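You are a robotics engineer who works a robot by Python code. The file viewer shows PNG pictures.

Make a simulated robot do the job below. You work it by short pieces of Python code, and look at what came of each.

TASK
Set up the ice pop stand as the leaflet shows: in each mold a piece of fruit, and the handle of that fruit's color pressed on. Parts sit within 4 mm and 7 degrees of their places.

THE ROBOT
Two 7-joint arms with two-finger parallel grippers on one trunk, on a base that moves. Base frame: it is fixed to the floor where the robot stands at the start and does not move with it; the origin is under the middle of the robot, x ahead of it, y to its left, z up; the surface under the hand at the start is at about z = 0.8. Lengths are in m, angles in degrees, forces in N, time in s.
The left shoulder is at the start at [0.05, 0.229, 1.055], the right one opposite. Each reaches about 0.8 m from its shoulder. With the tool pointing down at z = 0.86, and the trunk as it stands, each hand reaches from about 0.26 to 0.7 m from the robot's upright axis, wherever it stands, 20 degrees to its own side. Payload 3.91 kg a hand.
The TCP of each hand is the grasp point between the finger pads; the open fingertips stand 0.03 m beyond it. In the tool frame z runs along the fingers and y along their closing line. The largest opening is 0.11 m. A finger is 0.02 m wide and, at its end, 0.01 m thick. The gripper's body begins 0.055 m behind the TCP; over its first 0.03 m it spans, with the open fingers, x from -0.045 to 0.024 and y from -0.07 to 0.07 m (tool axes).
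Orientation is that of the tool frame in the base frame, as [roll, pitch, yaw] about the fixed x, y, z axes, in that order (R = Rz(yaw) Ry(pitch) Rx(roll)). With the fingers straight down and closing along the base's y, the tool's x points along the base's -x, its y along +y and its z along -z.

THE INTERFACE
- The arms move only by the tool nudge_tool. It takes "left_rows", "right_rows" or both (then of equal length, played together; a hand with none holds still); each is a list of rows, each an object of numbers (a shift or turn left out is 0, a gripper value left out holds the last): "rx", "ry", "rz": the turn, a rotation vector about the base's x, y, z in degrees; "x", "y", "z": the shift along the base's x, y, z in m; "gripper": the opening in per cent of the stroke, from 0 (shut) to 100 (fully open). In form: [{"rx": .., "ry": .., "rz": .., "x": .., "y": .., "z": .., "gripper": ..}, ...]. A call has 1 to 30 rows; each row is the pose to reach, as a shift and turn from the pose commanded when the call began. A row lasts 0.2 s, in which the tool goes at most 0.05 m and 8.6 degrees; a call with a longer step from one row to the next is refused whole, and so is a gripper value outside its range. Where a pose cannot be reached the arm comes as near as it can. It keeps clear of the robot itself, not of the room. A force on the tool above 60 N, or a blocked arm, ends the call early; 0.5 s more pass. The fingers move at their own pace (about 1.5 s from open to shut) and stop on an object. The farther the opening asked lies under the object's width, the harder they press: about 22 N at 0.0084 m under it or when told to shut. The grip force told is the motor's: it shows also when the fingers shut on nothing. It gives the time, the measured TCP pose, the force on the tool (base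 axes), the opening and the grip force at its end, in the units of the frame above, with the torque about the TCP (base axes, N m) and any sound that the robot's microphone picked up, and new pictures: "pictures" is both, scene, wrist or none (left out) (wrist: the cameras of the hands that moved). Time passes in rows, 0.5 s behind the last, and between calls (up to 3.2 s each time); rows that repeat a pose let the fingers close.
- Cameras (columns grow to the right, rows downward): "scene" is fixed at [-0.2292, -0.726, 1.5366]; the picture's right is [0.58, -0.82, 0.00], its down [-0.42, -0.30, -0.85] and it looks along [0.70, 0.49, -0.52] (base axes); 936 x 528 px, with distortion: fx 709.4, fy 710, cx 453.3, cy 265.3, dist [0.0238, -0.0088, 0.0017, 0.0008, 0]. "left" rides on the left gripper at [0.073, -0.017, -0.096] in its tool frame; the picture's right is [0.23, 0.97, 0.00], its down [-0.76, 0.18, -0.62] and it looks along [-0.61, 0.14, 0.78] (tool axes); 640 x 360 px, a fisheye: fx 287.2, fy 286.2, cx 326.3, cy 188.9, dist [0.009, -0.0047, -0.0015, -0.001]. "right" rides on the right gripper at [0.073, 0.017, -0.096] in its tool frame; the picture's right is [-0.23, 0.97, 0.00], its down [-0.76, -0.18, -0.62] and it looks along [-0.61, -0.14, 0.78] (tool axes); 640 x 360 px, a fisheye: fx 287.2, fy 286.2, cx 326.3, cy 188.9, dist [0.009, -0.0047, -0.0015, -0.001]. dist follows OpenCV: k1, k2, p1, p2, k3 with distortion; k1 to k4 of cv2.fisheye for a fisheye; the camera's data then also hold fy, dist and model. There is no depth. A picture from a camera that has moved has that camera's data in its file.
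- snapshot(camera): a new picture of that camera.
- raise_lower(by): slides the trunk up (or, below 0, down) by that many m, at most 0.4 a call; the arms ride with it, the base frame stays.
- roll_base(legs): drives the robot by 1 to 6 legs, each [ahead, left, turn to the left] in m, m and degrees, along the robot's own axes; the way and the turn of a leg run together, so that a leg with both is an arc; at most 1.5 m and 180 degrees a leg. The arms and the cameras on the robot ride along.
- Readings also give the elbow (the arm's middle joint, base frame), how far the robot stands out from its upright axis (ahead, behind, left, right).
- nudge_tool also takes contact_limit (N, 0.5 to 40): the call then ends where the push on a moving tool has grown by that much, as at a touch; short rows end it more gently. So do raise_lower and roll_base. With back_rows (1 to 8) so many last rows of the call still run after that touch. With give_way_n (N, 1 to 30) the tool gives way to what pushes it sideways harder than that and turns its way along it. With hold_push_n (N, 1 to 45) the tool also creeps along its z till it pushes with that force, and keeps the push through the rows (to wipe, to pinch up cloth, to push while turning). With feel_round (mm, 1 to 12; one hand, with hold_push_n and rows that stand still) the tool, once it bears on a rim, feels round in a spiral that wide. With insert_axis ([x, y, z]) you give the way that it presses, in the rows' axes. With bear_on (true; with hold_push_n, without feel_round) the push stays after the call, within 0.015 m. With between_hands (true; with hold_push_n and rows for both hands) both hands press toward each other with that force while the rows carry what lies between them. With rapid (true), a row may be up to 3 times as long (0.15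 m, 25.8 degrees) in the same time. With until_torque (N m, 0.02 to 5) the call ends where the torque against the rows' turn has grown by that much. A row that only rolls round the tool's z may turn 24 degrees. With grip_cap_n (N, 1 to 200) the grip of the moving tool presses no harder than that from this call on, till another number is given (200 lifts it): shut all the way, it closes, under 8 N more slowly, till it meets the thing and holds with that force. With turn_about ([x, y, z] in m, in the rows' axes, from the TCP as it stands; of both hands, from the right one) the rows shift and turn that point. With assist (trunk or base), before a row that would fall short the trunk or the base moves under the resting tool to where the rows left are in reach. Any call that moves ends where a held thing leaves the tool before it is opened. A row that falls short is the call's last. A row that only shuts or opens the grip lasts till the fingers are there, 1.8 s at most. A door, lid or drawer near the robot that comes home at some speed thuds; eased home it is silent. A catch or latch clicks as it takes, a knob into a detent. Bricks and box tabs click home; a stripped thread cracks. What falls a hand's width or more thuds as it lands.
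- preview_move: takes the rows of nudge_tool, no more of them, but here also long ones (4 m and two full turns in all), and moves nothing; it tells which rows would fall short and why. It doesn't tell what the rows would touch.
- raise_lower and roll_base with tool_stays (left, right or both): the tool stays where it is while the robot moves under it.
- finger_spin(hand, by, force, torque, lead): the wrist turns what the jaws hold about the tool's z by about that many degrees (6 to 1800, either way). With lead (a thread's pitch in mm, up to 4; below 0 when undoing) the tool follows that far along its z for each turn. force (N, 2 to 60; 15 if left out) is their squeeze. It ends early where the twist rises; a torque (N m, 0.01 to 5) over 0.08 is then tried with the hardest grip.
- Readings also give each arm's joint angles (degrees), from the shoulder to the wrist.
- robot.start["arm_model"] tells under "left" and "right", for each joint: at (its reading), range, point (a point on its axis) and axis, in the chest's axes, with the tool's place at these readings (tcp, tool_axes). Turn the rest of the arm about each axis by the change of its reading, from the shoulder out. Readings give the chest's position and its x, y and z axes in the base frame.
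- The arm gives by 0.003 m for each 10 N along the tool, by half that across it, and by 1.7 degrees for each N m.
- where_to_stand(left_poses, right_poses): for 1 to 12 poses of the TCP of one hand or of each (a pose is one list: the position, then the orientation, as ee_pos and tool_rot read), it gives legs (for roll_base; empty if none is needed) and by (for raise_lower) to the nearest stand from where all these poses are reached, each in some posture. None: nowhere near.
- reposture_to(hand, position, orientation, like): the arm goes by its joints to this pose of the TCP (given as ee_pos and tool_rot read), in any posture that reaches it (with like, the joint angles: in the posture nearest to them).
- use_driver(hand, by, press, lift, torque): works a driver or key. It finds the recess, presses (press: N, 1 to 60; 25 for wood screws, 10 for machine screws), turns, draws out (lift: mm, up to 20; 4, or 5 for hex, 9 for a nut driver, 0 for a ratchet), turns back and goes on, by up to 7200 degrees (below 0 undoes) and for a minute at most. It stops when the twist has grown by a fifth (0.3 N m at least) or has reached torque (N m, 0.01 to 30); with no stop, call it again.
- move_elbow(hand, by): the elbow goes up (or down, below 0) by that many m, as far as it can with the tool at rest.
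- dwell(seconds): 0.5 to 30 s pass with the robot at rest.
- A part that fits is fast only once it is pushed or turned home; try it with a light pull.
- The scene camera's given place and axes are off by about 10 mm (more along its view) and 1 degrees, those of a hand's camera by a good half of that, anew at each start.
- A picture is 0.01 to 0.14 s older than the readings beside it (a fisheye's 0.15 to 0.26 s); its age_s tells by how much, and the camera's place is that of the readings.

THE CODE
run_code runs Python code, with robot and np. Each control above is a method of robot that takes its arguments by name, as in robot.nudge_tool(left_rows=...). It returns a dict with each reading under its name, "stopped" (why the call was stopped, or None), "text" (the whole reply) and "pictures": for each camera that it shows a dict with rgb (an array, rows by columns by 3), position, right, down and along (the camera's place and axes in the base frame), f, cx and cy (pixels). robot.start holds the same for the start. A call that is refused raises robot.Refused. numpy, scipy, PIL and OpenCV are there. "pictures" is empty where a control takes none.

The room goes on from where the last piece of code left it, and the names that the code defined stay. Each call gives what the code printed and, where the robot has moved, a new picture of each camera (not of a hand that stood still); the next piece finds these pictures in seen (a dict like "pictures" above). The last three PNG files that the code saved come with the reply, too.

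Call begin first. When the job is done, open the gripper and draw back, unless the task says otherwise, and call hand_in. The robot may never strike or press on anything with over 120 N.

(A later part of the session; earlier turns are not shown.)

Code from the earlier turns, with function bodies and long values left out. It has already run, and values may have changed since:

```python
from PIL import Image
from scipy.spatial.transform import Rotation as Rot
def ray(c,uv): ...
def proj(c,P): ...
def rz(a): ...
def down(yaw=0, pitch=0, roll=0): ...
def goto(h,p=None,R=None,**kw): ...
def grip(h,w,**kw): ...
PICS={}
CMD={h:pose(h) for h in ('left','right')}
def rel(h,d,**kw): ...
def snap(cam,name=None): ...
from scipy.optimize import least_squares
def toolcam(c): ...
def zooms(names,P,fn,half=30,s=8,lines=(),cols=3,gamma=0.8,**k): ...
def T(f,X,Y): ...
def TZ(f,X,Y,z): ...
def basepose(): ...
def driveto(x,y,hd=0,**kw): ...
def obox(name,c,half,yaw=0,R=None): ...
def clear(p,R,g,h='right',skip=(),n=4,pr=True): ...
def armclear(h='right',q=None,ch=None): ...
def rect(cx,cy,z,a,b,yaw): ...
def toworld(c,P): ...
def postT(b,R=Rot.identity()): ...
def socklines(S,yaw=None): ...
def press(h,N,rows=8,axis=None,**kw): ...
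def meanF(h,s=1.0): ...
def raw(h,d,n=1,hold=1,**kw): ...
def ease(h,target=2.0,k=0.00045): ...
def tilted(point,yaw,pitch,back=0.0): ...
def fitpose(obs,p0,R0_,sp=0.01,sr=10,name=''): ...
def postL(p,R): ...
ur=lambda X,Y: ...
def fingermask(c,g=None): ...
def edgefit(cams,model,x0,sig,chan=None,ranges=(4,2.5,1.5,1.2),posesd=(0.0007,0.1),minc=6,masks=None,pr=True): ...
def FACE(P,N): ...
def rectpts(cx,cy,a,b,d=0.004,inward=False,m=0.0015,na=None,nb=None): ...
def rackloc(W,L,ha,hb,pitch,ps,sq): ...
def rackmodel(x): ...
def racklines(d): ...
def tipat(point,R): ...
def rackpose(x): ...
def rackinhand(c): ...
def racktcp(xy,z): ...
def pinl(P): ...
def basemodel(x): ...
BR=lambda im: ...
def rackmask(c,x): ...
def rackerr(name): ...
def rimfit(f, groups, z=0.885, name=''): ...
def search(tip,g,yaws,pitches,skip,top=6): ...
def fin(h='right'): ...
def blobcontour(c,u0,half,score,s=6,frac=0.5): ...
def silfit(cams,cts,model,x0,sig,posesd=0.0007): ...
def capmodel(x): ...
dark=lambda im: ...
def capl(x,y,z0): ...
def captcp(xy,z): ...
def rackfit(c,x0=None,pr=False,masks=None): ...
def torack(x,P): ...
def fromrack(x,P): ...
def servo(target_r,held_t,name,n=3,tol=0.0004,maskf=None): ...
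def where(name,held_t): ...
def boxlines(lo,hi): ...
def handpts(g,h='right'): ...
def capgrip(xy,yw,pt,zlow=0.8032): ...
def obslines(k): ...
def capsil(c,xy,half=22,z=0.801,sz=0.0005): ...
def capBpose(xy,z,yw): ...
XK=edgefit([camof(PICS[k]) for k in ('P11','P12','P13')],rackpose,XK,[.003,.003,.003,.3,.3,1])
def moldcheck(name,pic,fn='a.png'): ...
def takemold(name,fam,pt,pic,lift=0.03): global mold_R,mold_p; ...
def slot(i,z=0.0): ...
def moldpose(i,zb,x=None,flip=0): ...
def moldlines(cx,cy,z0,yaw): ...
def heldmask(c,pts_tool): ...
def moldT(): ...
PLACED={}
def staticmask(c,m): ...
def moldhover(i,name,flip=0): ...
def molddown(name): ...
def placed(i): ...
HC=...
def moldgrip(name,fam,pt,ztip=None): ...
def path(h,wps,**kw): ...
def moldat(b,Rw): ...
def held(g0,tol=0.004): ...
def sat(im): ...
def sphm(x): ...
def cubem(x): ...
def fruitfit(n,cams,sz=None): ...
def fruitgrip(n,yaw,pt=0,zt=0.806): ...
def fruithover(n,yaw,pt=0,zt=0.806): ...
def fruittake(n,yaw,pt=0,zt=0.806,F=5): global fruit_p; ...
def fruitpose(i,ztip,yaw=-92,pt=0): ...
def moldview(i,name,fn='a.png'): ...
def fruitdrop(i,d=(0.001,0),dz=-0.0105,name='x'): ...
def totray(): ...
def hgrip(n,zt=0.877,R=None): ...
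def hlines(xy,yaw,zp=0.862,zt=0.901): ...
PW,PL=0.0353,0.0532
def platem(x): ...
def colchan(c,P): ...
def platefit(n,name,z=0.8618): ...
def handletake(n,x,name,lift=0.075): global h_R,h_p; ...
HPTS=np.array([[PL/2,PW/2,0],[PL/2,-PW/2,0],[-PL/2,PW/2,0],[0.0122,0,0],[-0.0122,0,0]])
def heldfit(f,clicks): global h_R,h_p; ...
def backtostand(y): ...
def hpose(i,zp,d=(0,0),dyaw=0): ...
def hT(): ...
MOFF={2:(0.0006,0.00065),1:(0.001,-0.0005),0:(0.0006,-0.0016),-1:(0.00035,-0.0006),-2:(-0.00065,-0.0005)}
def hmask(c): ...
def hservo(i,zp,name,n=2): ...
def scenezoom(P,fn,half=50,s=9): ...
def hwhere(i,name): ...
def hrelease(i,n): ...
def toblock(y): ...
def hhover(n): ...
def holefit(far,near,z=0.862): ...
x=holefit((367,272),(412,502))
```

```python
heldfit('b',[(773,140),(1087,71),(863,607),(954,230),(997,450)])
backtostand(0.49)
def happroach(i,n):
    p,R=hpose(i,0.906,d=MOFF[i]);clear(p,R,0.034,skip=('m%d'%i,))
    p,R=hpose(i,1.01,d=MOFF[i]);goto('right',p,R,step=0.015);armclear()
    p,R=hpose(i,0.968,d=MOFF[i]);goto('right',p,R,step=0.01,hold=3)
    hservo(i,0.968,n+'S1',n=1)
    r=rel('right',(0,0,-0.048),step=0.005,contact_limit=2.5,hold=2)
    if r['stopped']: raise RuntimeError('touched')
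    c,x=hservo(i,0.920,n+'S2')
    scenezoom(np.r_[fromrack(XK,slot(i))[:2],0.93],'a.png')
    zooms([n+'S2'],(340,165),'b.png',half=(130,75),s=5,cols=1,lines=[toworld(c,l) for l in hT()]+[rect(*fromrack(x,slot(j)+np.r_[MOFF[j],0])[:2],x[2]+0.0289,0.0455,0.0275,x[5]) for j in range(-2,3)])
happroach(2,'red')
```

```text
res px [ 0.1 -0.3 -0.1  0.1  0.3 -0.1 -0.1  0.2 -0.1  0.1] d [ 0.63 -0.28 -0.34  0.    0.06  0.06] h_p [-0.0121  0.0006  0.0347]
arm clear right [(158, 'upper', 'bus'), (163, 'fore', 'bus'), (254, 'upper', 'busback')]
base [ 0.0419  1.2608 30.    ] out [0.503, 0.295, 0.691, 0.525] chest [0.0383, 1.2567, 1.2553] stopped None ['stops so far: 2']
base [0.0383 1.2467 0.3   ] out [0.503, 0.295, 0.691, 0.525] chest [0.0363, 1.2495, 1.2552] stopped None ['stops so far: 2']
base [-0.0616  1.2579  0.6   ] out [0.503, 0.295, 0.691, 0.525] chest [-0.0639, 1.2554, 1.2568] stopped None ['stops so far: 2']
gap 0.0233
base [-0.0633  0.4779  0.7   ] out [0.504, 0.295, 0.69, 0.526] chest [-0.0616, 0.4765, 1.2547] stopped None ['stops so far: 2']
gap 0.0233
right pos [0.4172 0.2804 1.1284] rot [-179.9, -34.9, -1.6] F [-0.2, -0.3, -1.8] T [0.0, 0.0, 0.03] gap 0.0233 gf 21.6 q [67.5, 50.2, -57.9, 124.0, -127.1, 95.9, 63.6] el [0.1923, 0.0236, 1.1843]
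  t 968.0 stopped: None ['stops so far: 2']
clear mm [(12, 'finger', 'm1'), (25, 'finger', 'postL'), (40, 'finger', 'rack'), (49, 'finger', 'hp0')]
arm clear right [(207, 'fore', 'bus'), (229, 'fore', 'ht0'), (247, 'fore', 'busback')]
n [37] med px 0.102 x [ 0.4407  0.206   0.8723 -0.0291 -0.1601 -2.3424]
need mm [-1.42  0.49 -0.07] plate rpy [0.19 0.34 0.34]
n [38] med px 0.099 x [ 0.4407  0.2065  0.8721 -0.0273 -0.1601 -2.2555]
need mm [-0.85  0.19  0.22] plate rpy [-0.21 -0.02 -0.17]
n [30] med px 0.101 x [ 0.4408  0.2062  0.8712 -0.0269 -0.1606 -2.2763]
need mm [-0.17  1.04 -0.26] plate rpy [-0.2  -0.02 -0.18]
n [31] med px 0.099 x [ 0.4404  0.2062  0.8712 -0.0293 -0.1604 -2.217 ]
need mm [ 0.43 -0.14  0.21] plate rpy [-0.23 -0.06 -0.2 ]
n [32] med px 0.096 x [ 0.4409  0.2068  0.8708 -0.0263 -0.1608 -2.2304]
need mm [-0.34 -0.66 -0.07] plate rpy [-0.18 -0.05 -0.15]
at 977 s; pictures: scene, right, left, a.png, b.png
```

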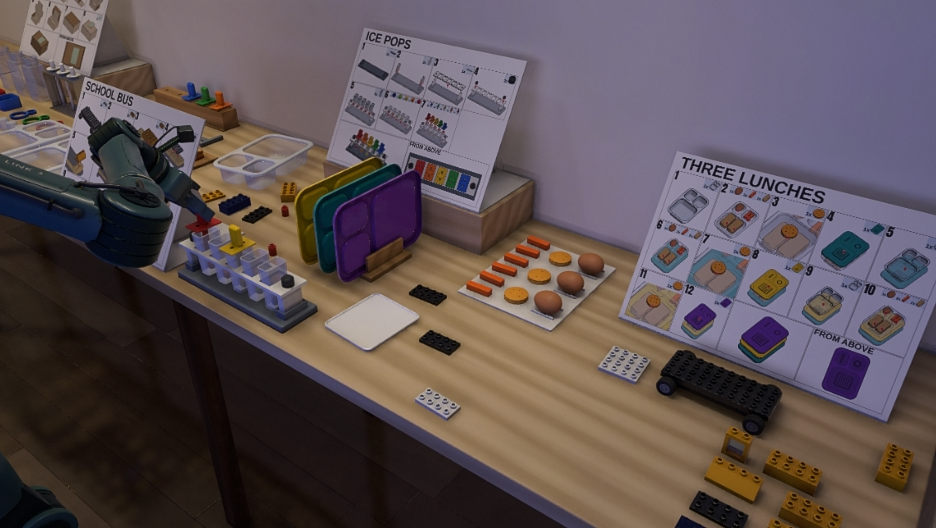

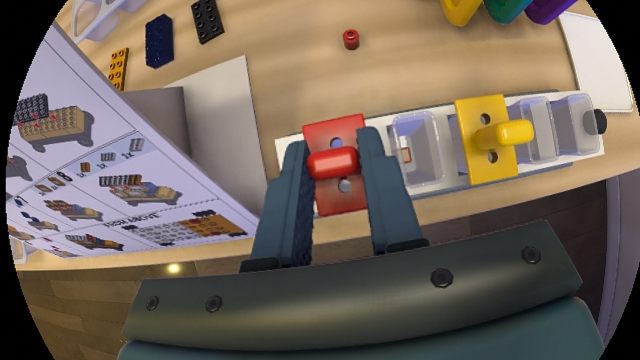

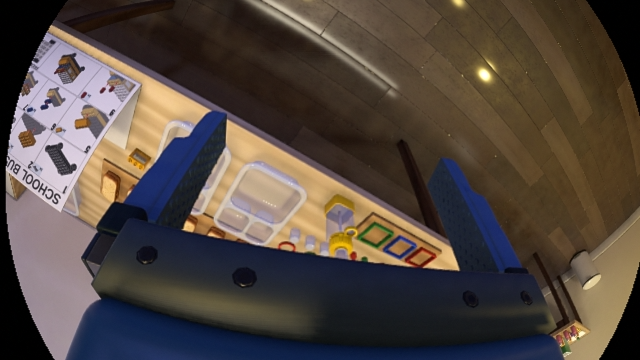

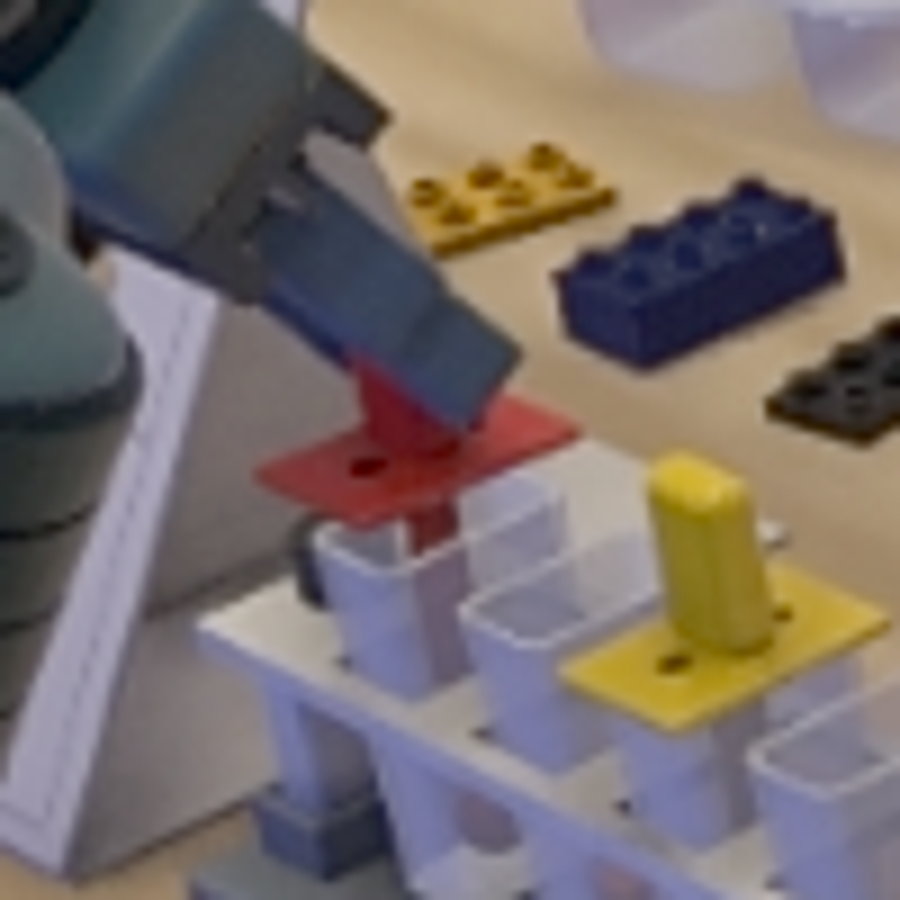

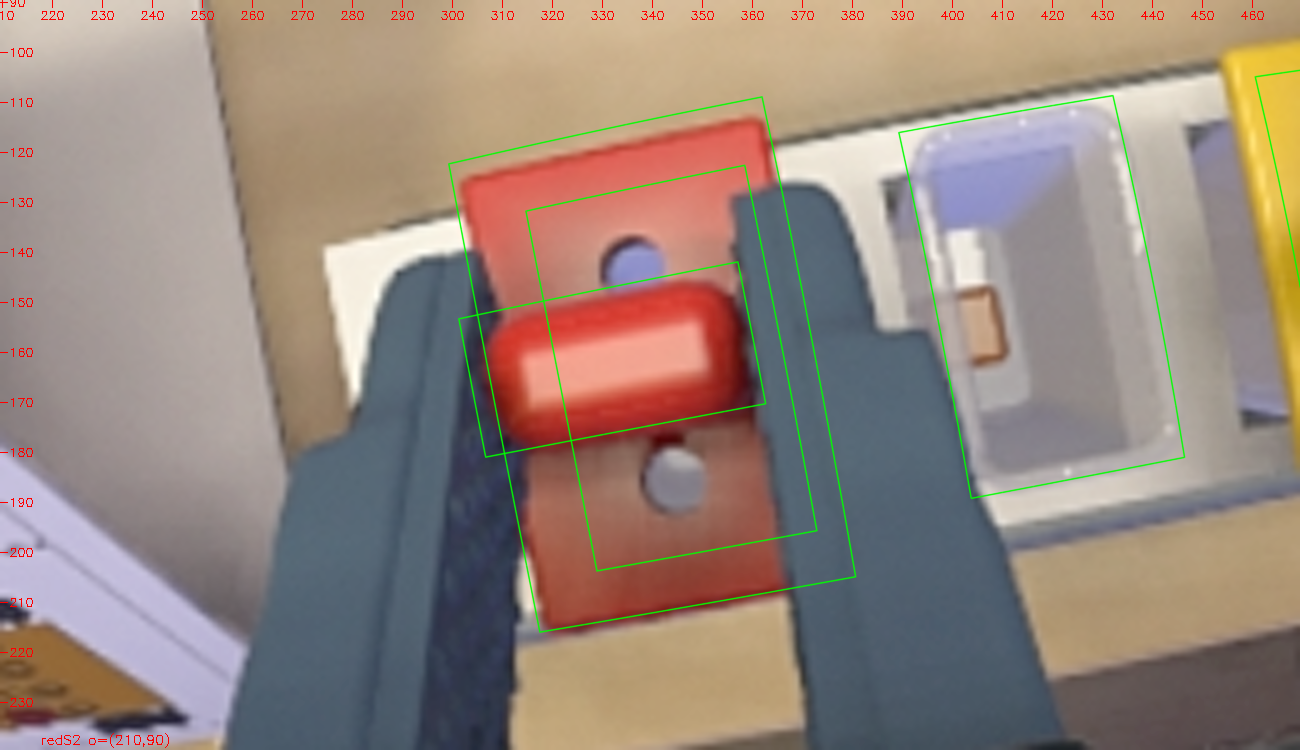

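```python
zooms(['redHl','redS1','redS2'],(340,165),'b.png',half=(48,62),s=6,cols=3,gamma=0.7)
```

```text
at 977 s; pictures: b.png
```

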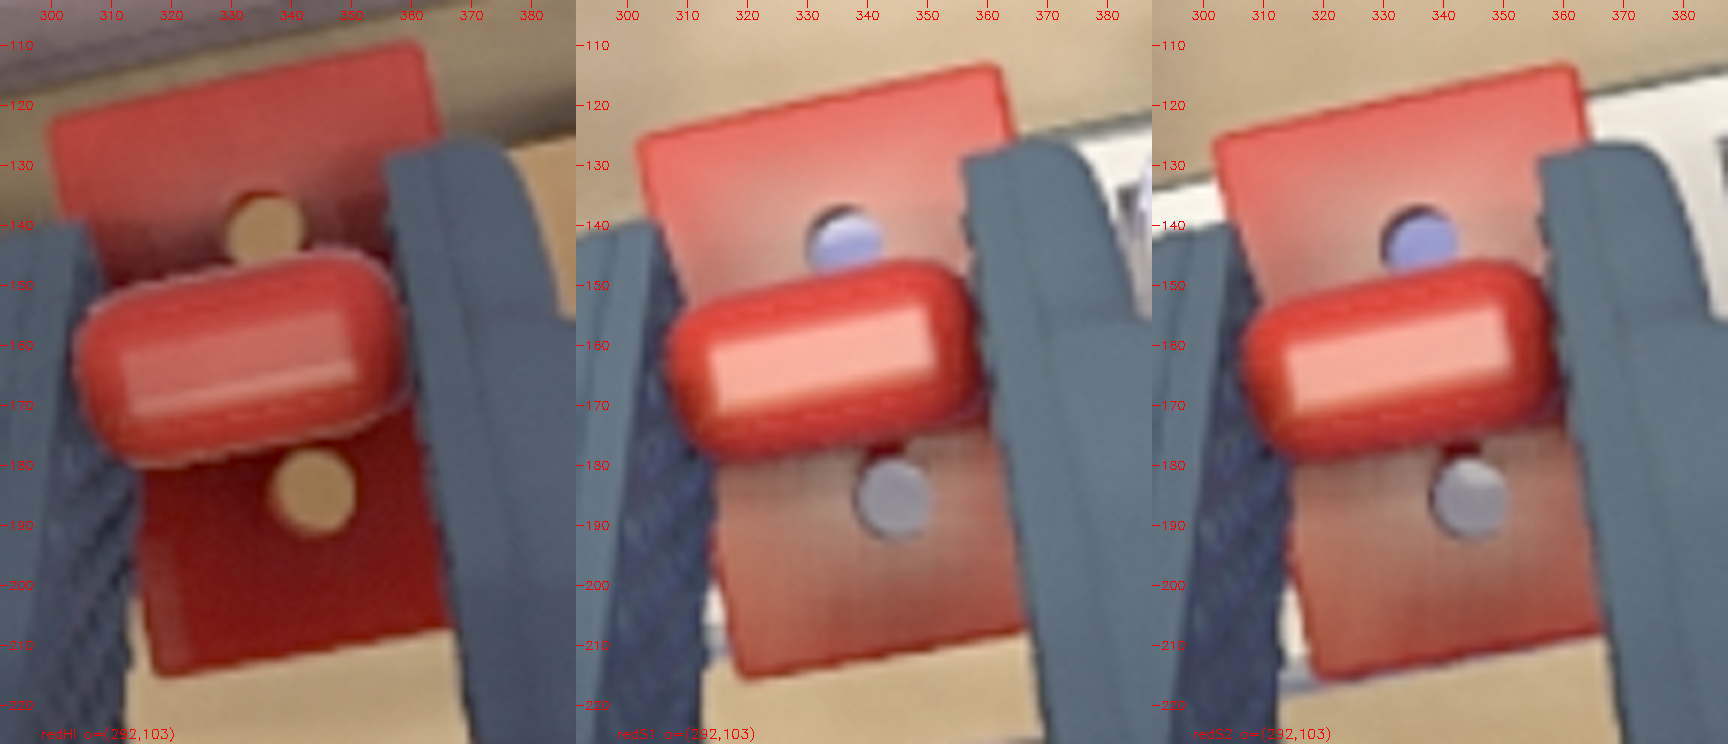

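```python
def heldfit2(f,clicks,tab):
    global h_p,h_R
    obs=[T(f,*k) for k in list(clicks)+[tab]];c=obs[0][0];uv=np.array([o[1] for o in obs]);tc=toolcam(c);P_=np.vstack([HPTS,TABP])
    def m(z): return h_p+z[:3]*0.004,h_R*Rot.from_rotvec(np.radians(z[3:]*[0.3,3,1.5]))
    def f_(z):
        p,R=m(z);return np.r_[((proj(tc,R.apply(P_)+p)-uv)/0.4).ravel(),z]
    s=least_squares(f_,np.zeros(6));p,R=m(s.x);print('res px',(s.fun[:12]*0.4).round(1),'d (handle axes)',(h_R.inv().apply(p-h_p)*1000).round(2),(s.x[3:]*[.3,3,1.5]).round(2),'h_p',p);h_p,h_R=p,R
c0,u0=T('b',238,363);r_=ray(toolcam(c0),u0);o_=h_R.inv().apply(toolcam(c0)['position']-h_p);r_=h_R.inv().apply(r_);TABP=o_+r_*(0.036-o_[2])/r_[2];print(TABP)
heldfit2('b',[(1210,137),(1578,59),(1314,685),(1419,243),(1470,497)],(1398,358))
c,x=hservo(2,0.917,'redS3')
zooms(['redS3'],(340,165),'b.png',half=(130,75),s=5,cols=1,lines=[toworld(c,l) for l in hT()]+[rect(*fromrack(x,slot(j)+np.r_[MOFF[j],0])[:2],x[2]+0.0289,0.0455,0.0275,x[5]) for j in range(-2,3)])
```

```text
[-0.0006  0.0003  0.036 ]
res px [ 0.2 -0.2 -0.3 -0.2  0.1 -0.2  0.3  0.   0.   0.5 -0.2  0. ] d (handle axes) [-0.91  0.05 -4.05] [0.19 2.07 0.08] h_p [-0.0152  0.0006  0.0375]
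n [33] med px 0.091 x [ 0.4409  0.2068  0.8708 -0.0262 -0.1608 -2.2217]
need mm [ 0.55 -0.71  0.97] plate rpy [ 0.01  2.02 -0.09]
n [28] med px 0.051 x [ 0.4399  0.2059  0.8714 -0.0266 -0.1606 -2.2325]
need mm [-0.14  0.04 -0.09] plate rpy [-0.05  2.05 -0.1 ]
at 978 s; pictures: scene, b.png
```

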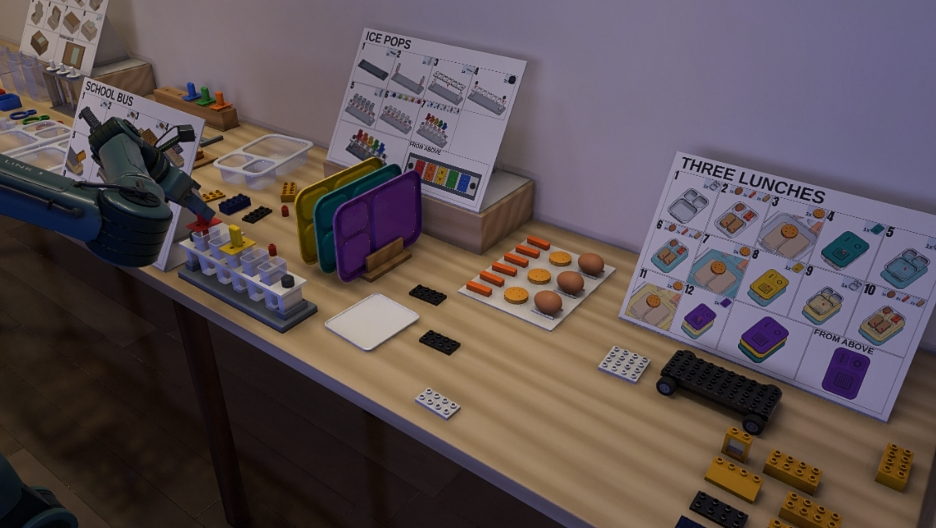

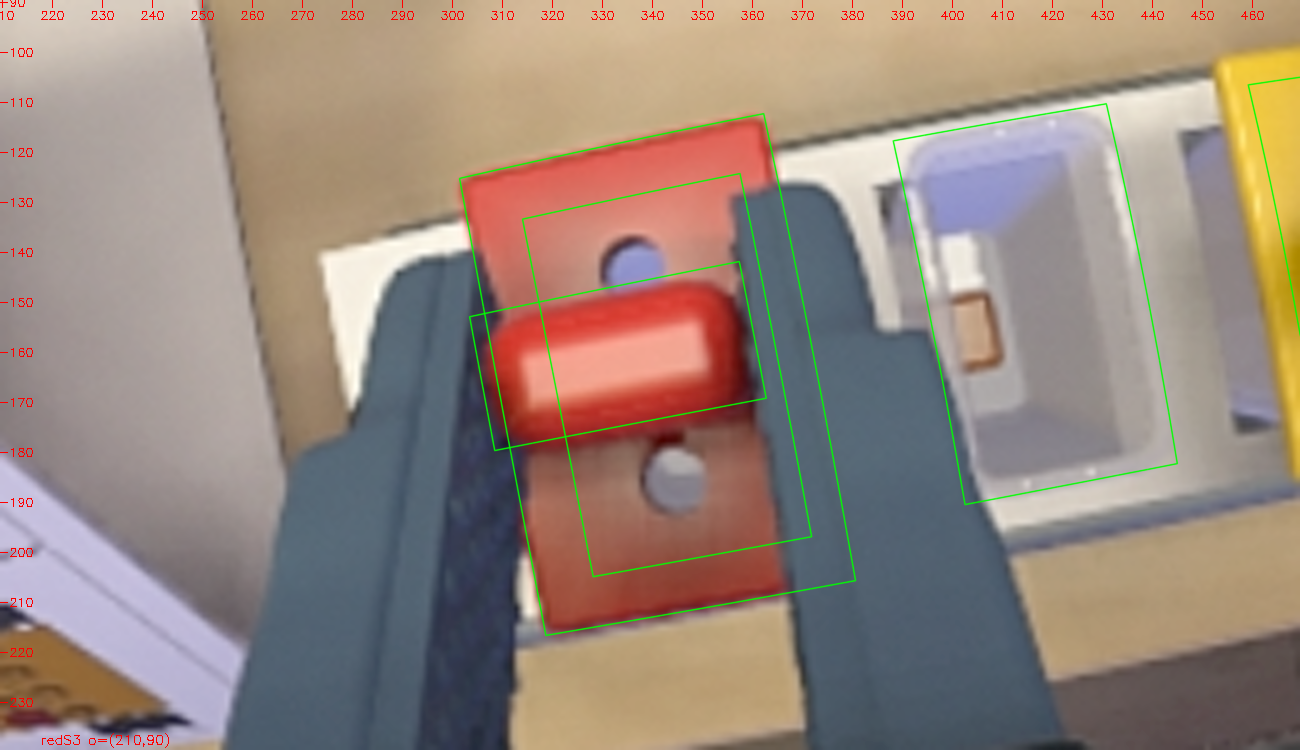

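```python
def hlevel():
    p,R=CMD['right'];R2=rz(XK[5])*h_R.inv();goto('right',p+R.apply(h_p)-R2.apply(h_p),R2,step=0.005,hold=3)
def hpress(i,n):
    r=rel('right',(0,0,-0.020),step=0.001,contact_limit=3);t=r['text']
    c,x,q=hwhere(i,n+'P1')
    r=rel('right',(0,0,-0.008),step=0.0007,contact_limit=9);t+=r['text']
    c,x,q=hwhere(i,n+'P2');print('SNAP' if 'snap' in t else 'no snap')
    scenezoom(np.r_[fromrack(XK,slot(i))[:2],0.93],'a.png');return 'snap' in t,q
hlevel();c,x=hservo(2,0.917,'redS4')
ok,q=hpress(2,'red')
```

```text
n [27] med px 0.101 x [ 0.4405  0.2066  0.8717 -0.028  -0.1603 -2.2848]
need mm [ 0.05 -0.6   0.01] plate rpy [ 0.1   0.26 -0.13]
n [27] med px 0.08 x [ 0.4404  0.2062  0.8714 -0.0286 -0.1605 -2.315 ]
need mm [ 0.81  0.08 -0.15] plate rpy [ 0.09  0.25 -0.13]
n [27] med px 0.051 x [ 0.4405  0.2066  0.8717 -0.0294 -0.1604 -2.2928]
need mm [-0.56  0.65 -0.27] plate rpy [0.07 0.21 0.38]
right pos [0.4346 0.2989 0.9428] rot [179.7, -36.8, -1.9] F [-0.4, 0.5, 0.6] T [0.02, 0.04, 0.0] gap 0.0233 gf 21.8 q [48.9, 45.5, -71.6, 112.8, -154.7, 75.1, 70.2] el [0.1695, 0.0409, 1.111]
  t 983.9 stopped: stopped in row 15 (right hand): the force on the tool changed by as much as was asked; the commanded pose now lies on the row's line, as far along as the tool got ["right joints allow a turn about the tool's z of: [120.0, -290.0]", 'heard: snap', 'stops so far: 2', "stopped in row 15 (right hand): the force on the tool changed by as much as was asked; the commanded pose now lies on the row's line, as far along as the tool got"]
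  err mm [-0.8  0.7 -7.1] deg 0.36
plate top rel. to rim centre mm [ 0.03 -0.03  3.36]
right pos [0.4349 0.2991 0.9428] rot [179.6, -36.9, -1.8] F [0.2, -1.0, 0.4] T [0.02, 0.03, 0.02] gap 0.0233 gf 22.2 q [48.8, 45.4, -71.5, 112.8, -155.1, 75.2, 70.2] el [0.1696, 0.0461, 1.1074]
  t 986.3 stopped: stopped in row 9 (right hand): the force on the tool changed by as much as was asked; the commanded pose now lies on the row's line, as far along as the tool got ["right joints allow a turn about the tool's z of: [120.0, -290.0]", 'stops so far: 2', "stopped in row 9 (right hand): the force on the tool changed by as much as was asked; the commanded pose now lies on the row's line, as far along as the tool got"]
  err mm [-0.3 -0.2 -8. ] deg 0.13
plate top rel. to rim centre mm [0.45 0.03 3.36]
SNAP
at 986 s; pictures: scene, right, a.png
```

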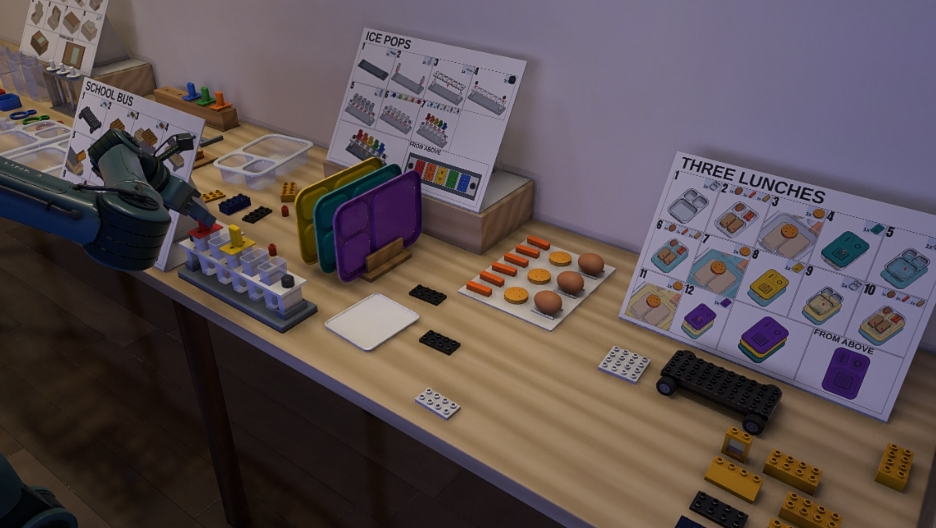

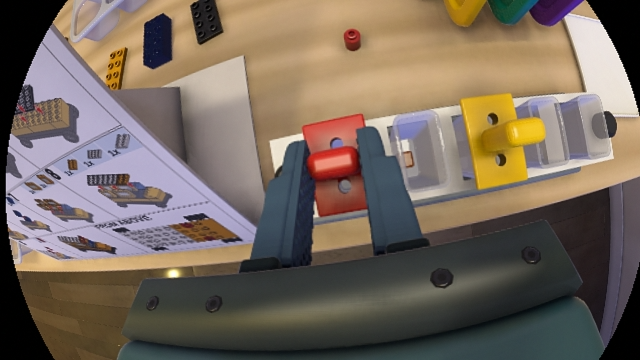

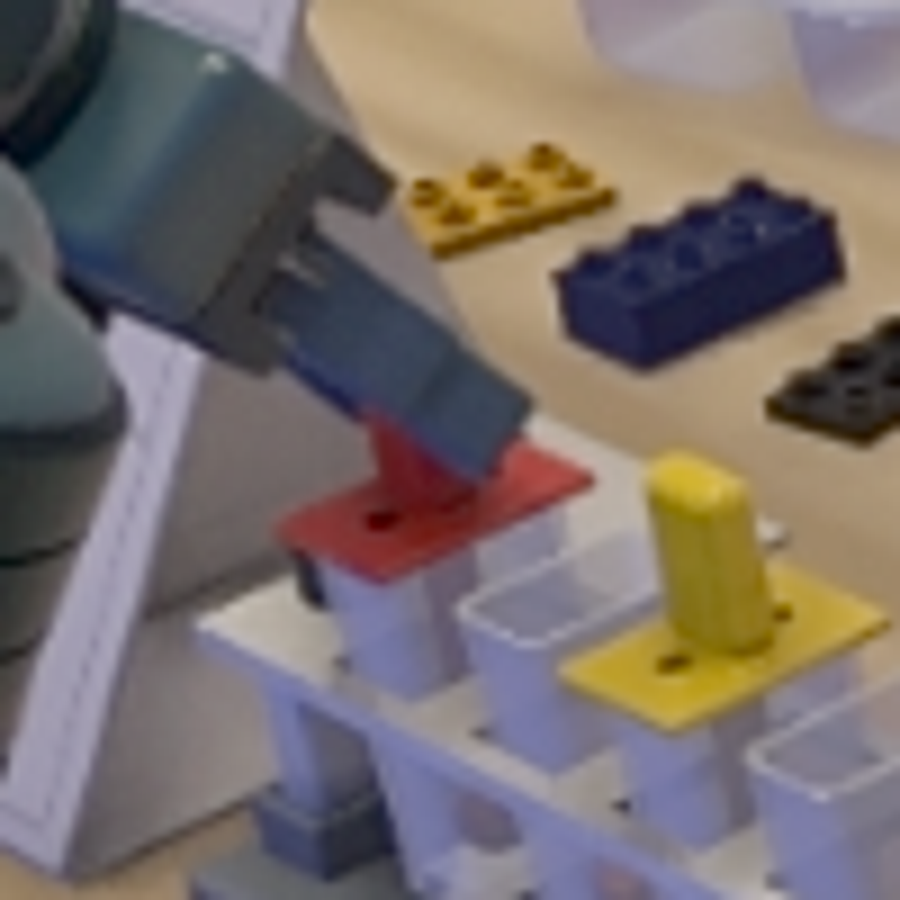

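```python
hrelease(2,'red');Image.fromarray(PICS['reddone']['rgb']).save('b.png')
toblock(1.235);hhover('blue')
```

```text
right pos [0.4364 0.2988 0.9421] rot [179.7, -37.0, -1.8] F [1.2, 0.0, 0.2] T [-0.02, 0.0, -0.01] gap 0.0336 gf 0.1 q [48.7, 45.5, -71.6, 112.6, -155.1, 74.9, 70.2] el [0.1696, 0.0461, 1.1074]
  t 987.0 stopped: None ["right joints allow a turn about the tool's z of: [120.0, -290.0]", 'stops so far: 2']
base [-0.0522  1.2358  0.    ] out [0.501, 0.295, 0.691, 0.527] chest [-0.0529, 1.2385, 1.2549] stopped None ['stops so far: 2']
base [ 0.0409  1.2357 29.7   ] out [0.501, 0.295, 0.69, 0.528] chest [0.0391, 1.237, 1.2554] stopped None ['stops so far: 2']
base [ 0.1489  1.24   29.7   ] out [0.501, 0.295, 0.69, 0.528] chest [0.1487, 1.2376, 1.2554] stopped None ['stops so far: 2']
arm clear right [(136, 'upper', 'bus'), (141, 'fore', 'bus'), (235, 'upper', 'busback')]
arm clear right [(104, 'upper', 'bus'), (109, 'fore', 'bus'), (124, 'fore', 'wall')]
arm clear right [(103, 'upper', 'bus'), (108, 'fore', 'bus'), (125, 'fore', 'wall')]
at 1008 s; pictures: scene, right, left, b.png, a.png
```

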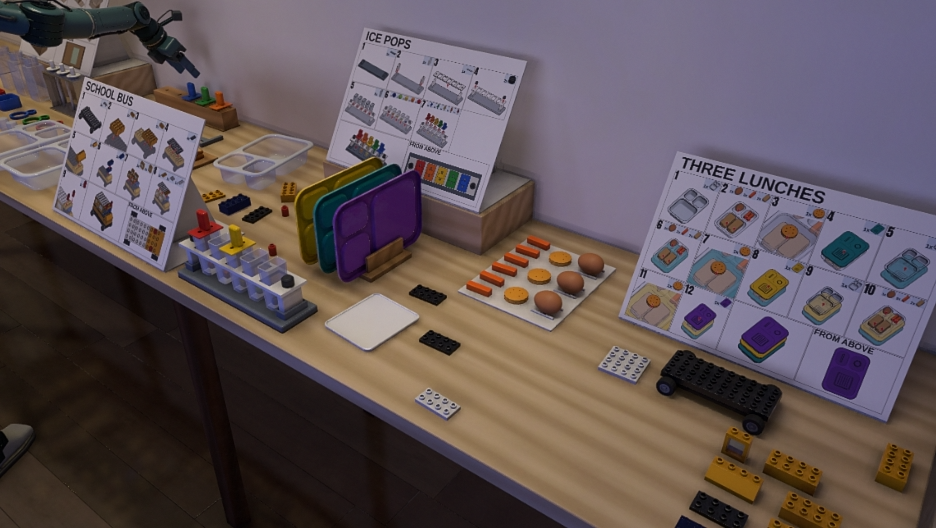

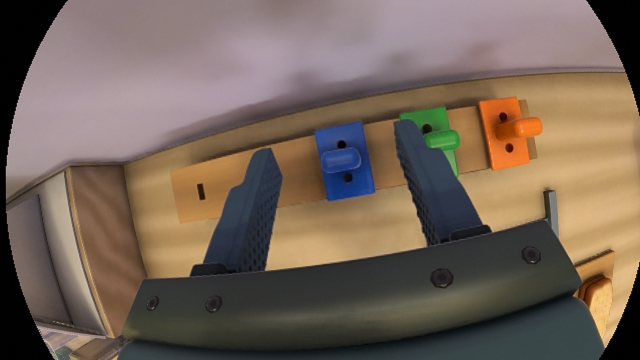

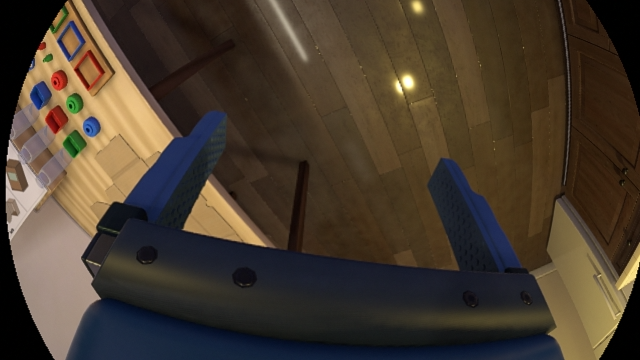

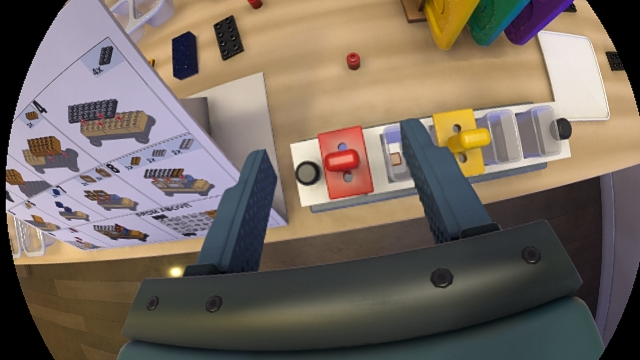

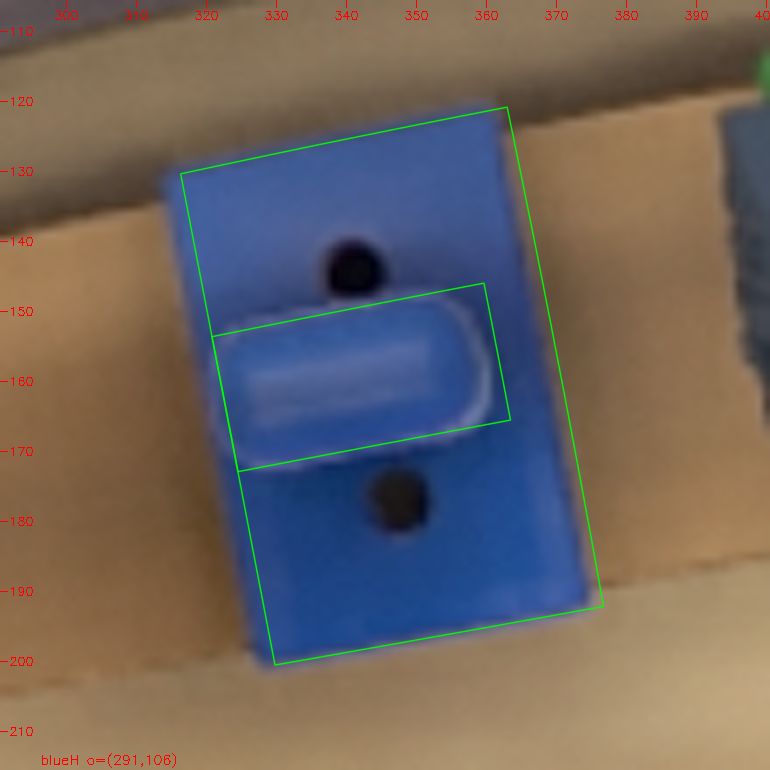

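```python
x=holefit((353,271),(398,501))
handletake('blue',x,'blueH')
def hover1(i,n):
    p,R=hpose(i,0.904,d=MOFF[i]);clear(p,R,0.034,skip=('m%d'%i,))
    p,R=hpose(i,1.02,d=MOFF[i]);goto('right',p,R,step=0.015);armclear()
    p,R=hpose(i,0.975,d=MOFF[i]);goto('right',p,R,step=0.01,hold=3)
    snap('right',n+'S0');zooms([n+'Hl',n+'S0'],(340,165),'b.png',half=(48,62),s=6,cols=2,gamma=0.7)
backtostand(0.32);hover1(-2,'blue')
```

```text
[ 0.9779  1.0355  0.862  -1.9328] 0.024497047874452935
move [  1.8   1.3 -52.5]
right pos [0.9685 1.0358 0.9012] rot [-179.8, -35.2, -2.1] F [-0.3, -0.7, -0.4] T [-0.02, -0.02, -0.01] gap 0.0235 gf 22.1 q [54.5, 47.1, -56.4, 39.6, -125.9, 43.4, 28.3] el [0.5806, 0.9697, 1.133]
  t 1011.8 stopped: None ["right joints allow a turn about the tool's z of: [150.0, -200.0]", 'stops so far: 2']
right pos [0.9685 1.0358 0.9012] rot [-179.7, -35.2, -2.1] F [0.3, 0.3, 0.1] T [-0.02, -0.02, -0.02] gap 0.0235 gf 22.4 q [54.5, 47.1, -56.4, 39.6, -125.9, 43.4, 28.3] el [0.5806, 0.9697, 1.133]
  t 1012.3 stopped: None ['stops so far: 2']
plate in tool [-0.0144  0.0005  0.0371]
right pos [0.9681 1.0355 0.975 ] rot [-179.8, -35.2, -2.1] F [-0.3, 0.0, -1.2] T [0.01, -0.02, 0.01] gap 0.0235 gf 22.2 q [58.4, 54.1, -55.7, 51.9, -126.4, 53.5, 31.4] el [0.5766, 0.941, 1.161]
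  t 1015.7 stopped: None ["right joints allow a turn about the tool's z of: [150.0, -210.0]", 'stops so far: 2']
arm clear right [(145, 'upper', 'bus'), (150, 'fore', 'bus'), (242, 'upper', 'busback')]
base [ 0.0414  1.2389 30.    ] out [0.506, 0.295, 0.691, 0.52] chest [0.0393, 1.2371, 1.2522] stopped None ['stops so far: 2']
base [0.0401 1.238  0.6   ] out [0.507, 0.295, 0.691, 0.52] chest [0.0393, 1.238, 1.2506] stopped None ['stops so far: 2']
base [-0.0621  1.2427  0.5   ] out [0.507, 0.295, 0.691, 0.521] chest [-0.0605, 1.2396, 1.2519] stopped None ['stops so far: 2']
gap 0.0235
base [-0.066   0.3158  0.    ] out [0.507, 0.295, 0.69, 0.522] chest [-0.0618, 0.3153, 1.2519] stopped None ['stops so far: 2']
gap 0.0235
right pos [0.4179 0.1164 1.1312] rot [-179.9, -35.3, -2.4] F [0.4, -0.3, -0.9] T [0.03, -0.04, -0.01] gap 0.0235 gf 22.1 q [68.4, 48.9, -57.6, 123.3, -127.1, 97.0, 63.7] el [0.1906, -0.1366, 1.179]
  t 1036.4 stopped: None ['stops so far: 2']
clear mm [(13, 'finger', 'm-1'), (26, 'finger', 'postR'), (41, 'finger', 'rack'), (45, 'finger', 'hp0')]
arm clear right [(250, 'fore', 'ht0'), (272, 'fore', 'm-2'), (275, 'fore', 'hp0')]
at 1039 s; pictures: scene, right, left, b.png
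```

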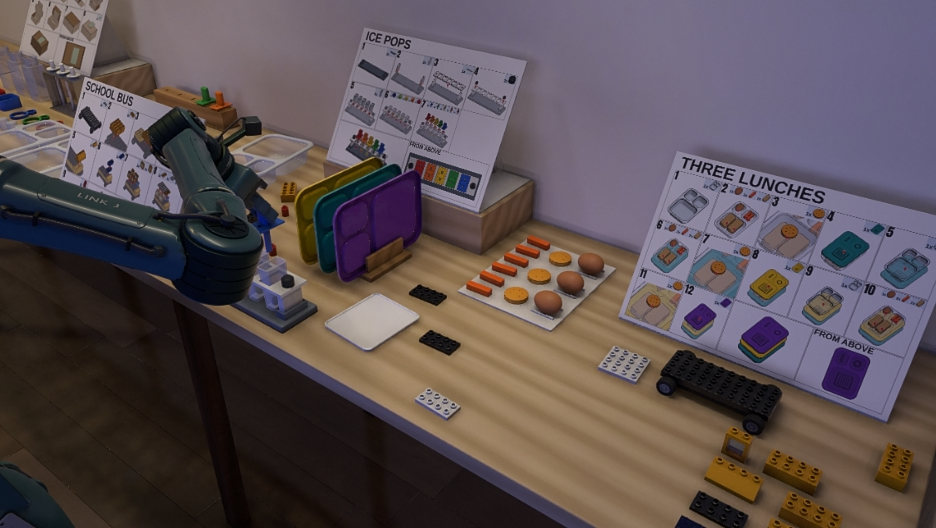

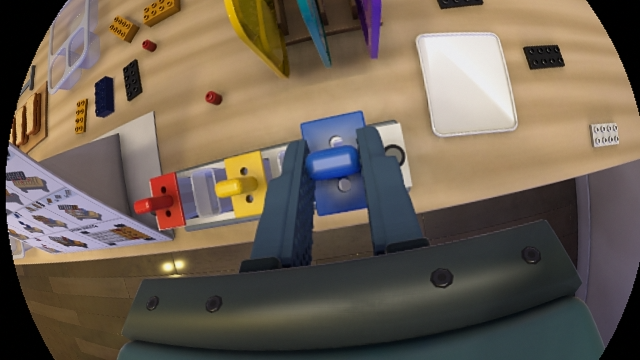

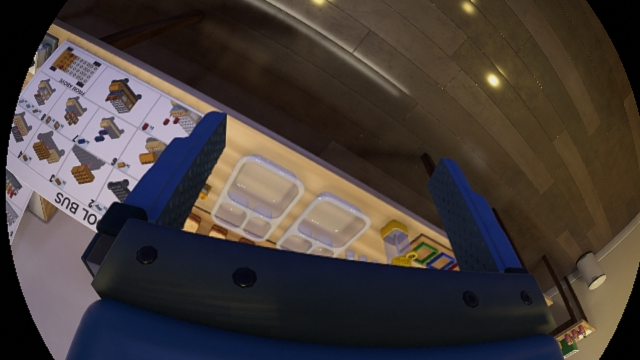

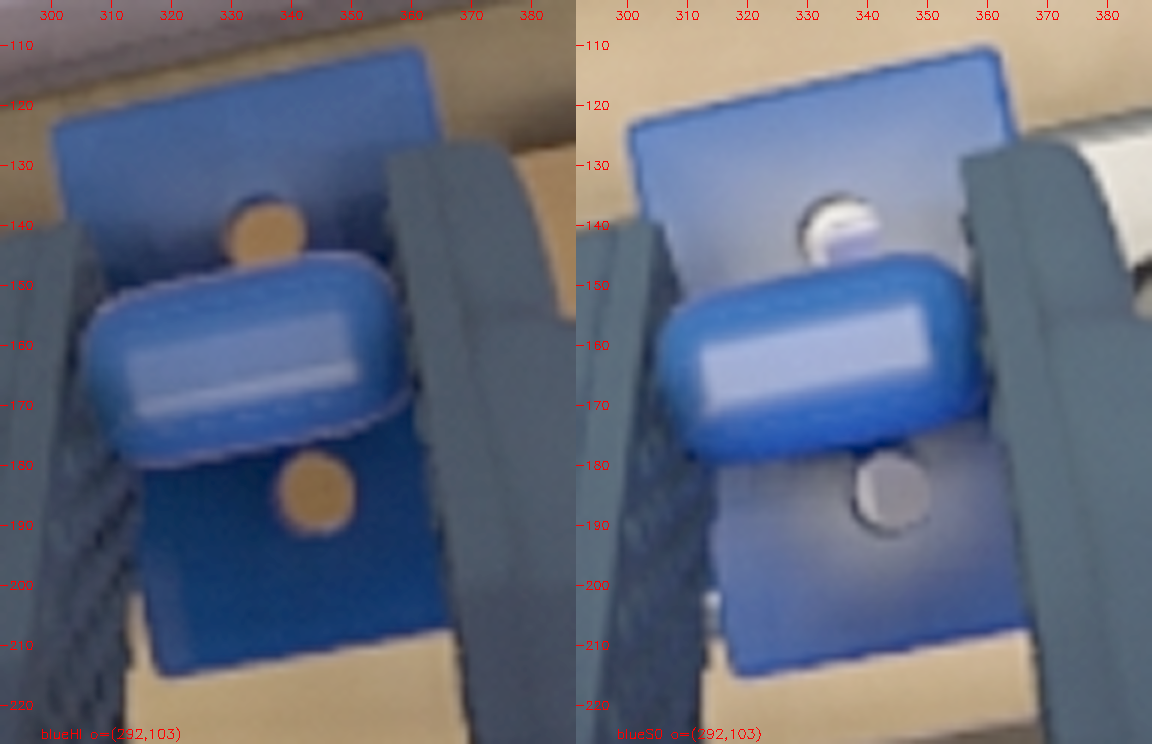

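```python
heldfit2('b',[(625,124),(998,42),(733,683),(840,235),(892,494)],(816,360))
def hfinish(i,n):
    hlevel();hservo(i,0.966,n+'S1',n=1)
    r=rel('right',(0,0,-0.048),step=0.005,contact_limit=2.5,hold=2)
    if r['stopped']: raise RuntimeError('touched')
    c,x=hservo(i,0.917,n+'S2')
    zooms([n+'S2'],(340,165),'b.png',half=(130,75),s=5,cols=1,lines=[toworld(c,l) for l in hT()]+[rect(*fromrack(x,slot(j)+np.r_[MOFF[j],0])[:2],x[2]+0.0289,0.0455,0.0275,x[5]) for j in range(-2,3)])
    return hpress(i,n)
ok,q=hfinish(-2,'blue')
```

```text
res px [ 0.1 -0.   0.   0.1  0.2 -0.1  0.  -0.3 -0.   0.2 -0.2  0. ] d (handle axes) [ 0.17 -0.2   2.36] [0.21 0.64 0.31] h_p [-0.0129  0.0007  0.0352]
n [15] med px 0.103 x [ 0.4407  0.2055  0.872  -0.0276 -0.1606 -2.3262]
need mm [  0.41  -2.09 -10.17] plate rpy [-0.13 -0.05  0.15]
n [20] med px 0.107 x [ 0.4411  0.2056  0.8725 -0.0278 -0.1606 -2.4011]
need mm [-0.65 -0.27  0.48] plate rpy [-0.12 -0.03  0.16]
n [20] med px 0.107 x [ 0.4402  0.2049  0.8717 -0.0284 -0.1607 -2.3694]
need mm [-1.44  0.53 -0.08] plate rpy [-0.11 -0.    0.17]
n [22] med px 0.102 x [ 0.4403  0.2053  0.8711 -0.0286 -0.1606 -2.2537]
need mm [ 0.02  0.47 -1.32] plate rpy [-0.09 -0.05 -0.36]
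n [22] med px 0.097 x [ 0.4402  0.2058  0.8713 -0.0278 -0.1605 -2.2842]
need mm [-0.24 -1.16 -0.51] plate rpy [-0.09 -0.01  0.13]
right pos [0.425  0.1158 0.9407] rot [179.8, -35.9, -2.3] F [-0.2, -0.7, -1.1] T [-0.02, 0.02, 0.01] gap 0.0235 gf 22.2 q [47.8, 48.5, -70.0, 114.1, -152.8, 73.9, 68.2] el [0.1522, -0.1349, 1.1104]
  t 1049.4 stopped: stopped in row 16 (right hand): the force on the tool changed by as much as was asked; the commanded pose now lies on the row's line, as far along as the tool got ["right joints allow a turn about the tool's z of: [130.0, -290.0]", 'heard: snap', 'stops so far: 2', "stopped in row 16 (right hand): the force on the tool changed by as much as was asked; the commanded pose now lies on the row's line, as far along as the tool got"]
  err mm [ 0.4 -1.5 -6.8] deg 0.19
plate top rel. to rim centre mm [-0.39  1.04  4.23]
right pos [0.4252 0.1159 0.9406] rot [179.8, -35.9, -2.3] F [0.7, 0.7, 0.8] T [-0.02, 0.03, -0.01] gap 0.0235 gf 21.8 q [47.6, 48.5, -69.8, 114.0, -152.8, 73.8, 68.2] el [0.1534, -0.1371, 1.1083]
  t 1051.9 stopped: stopped in row 10 (right hand): the force on the tool changed by as much as was asked; the commanded pose now lies on the row's line, as far along as the tool got ["right joints allow a turn about the tool's z of: [130.0, -290.0]", 'stops so far: 2', "stopped in row 10 (right hand): the force on the tool changed by as much as was asked; the commanded pose now lies on the row's line, as far along as the tool got"]
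  err mm [-0.2 -0.1 -7.9] deg 0.0
plate top rel. to rim centre mm [-0.18  0.98  3.62]
SNAP
at 1052 s; pictures: scene, right, b.png, a.png
```

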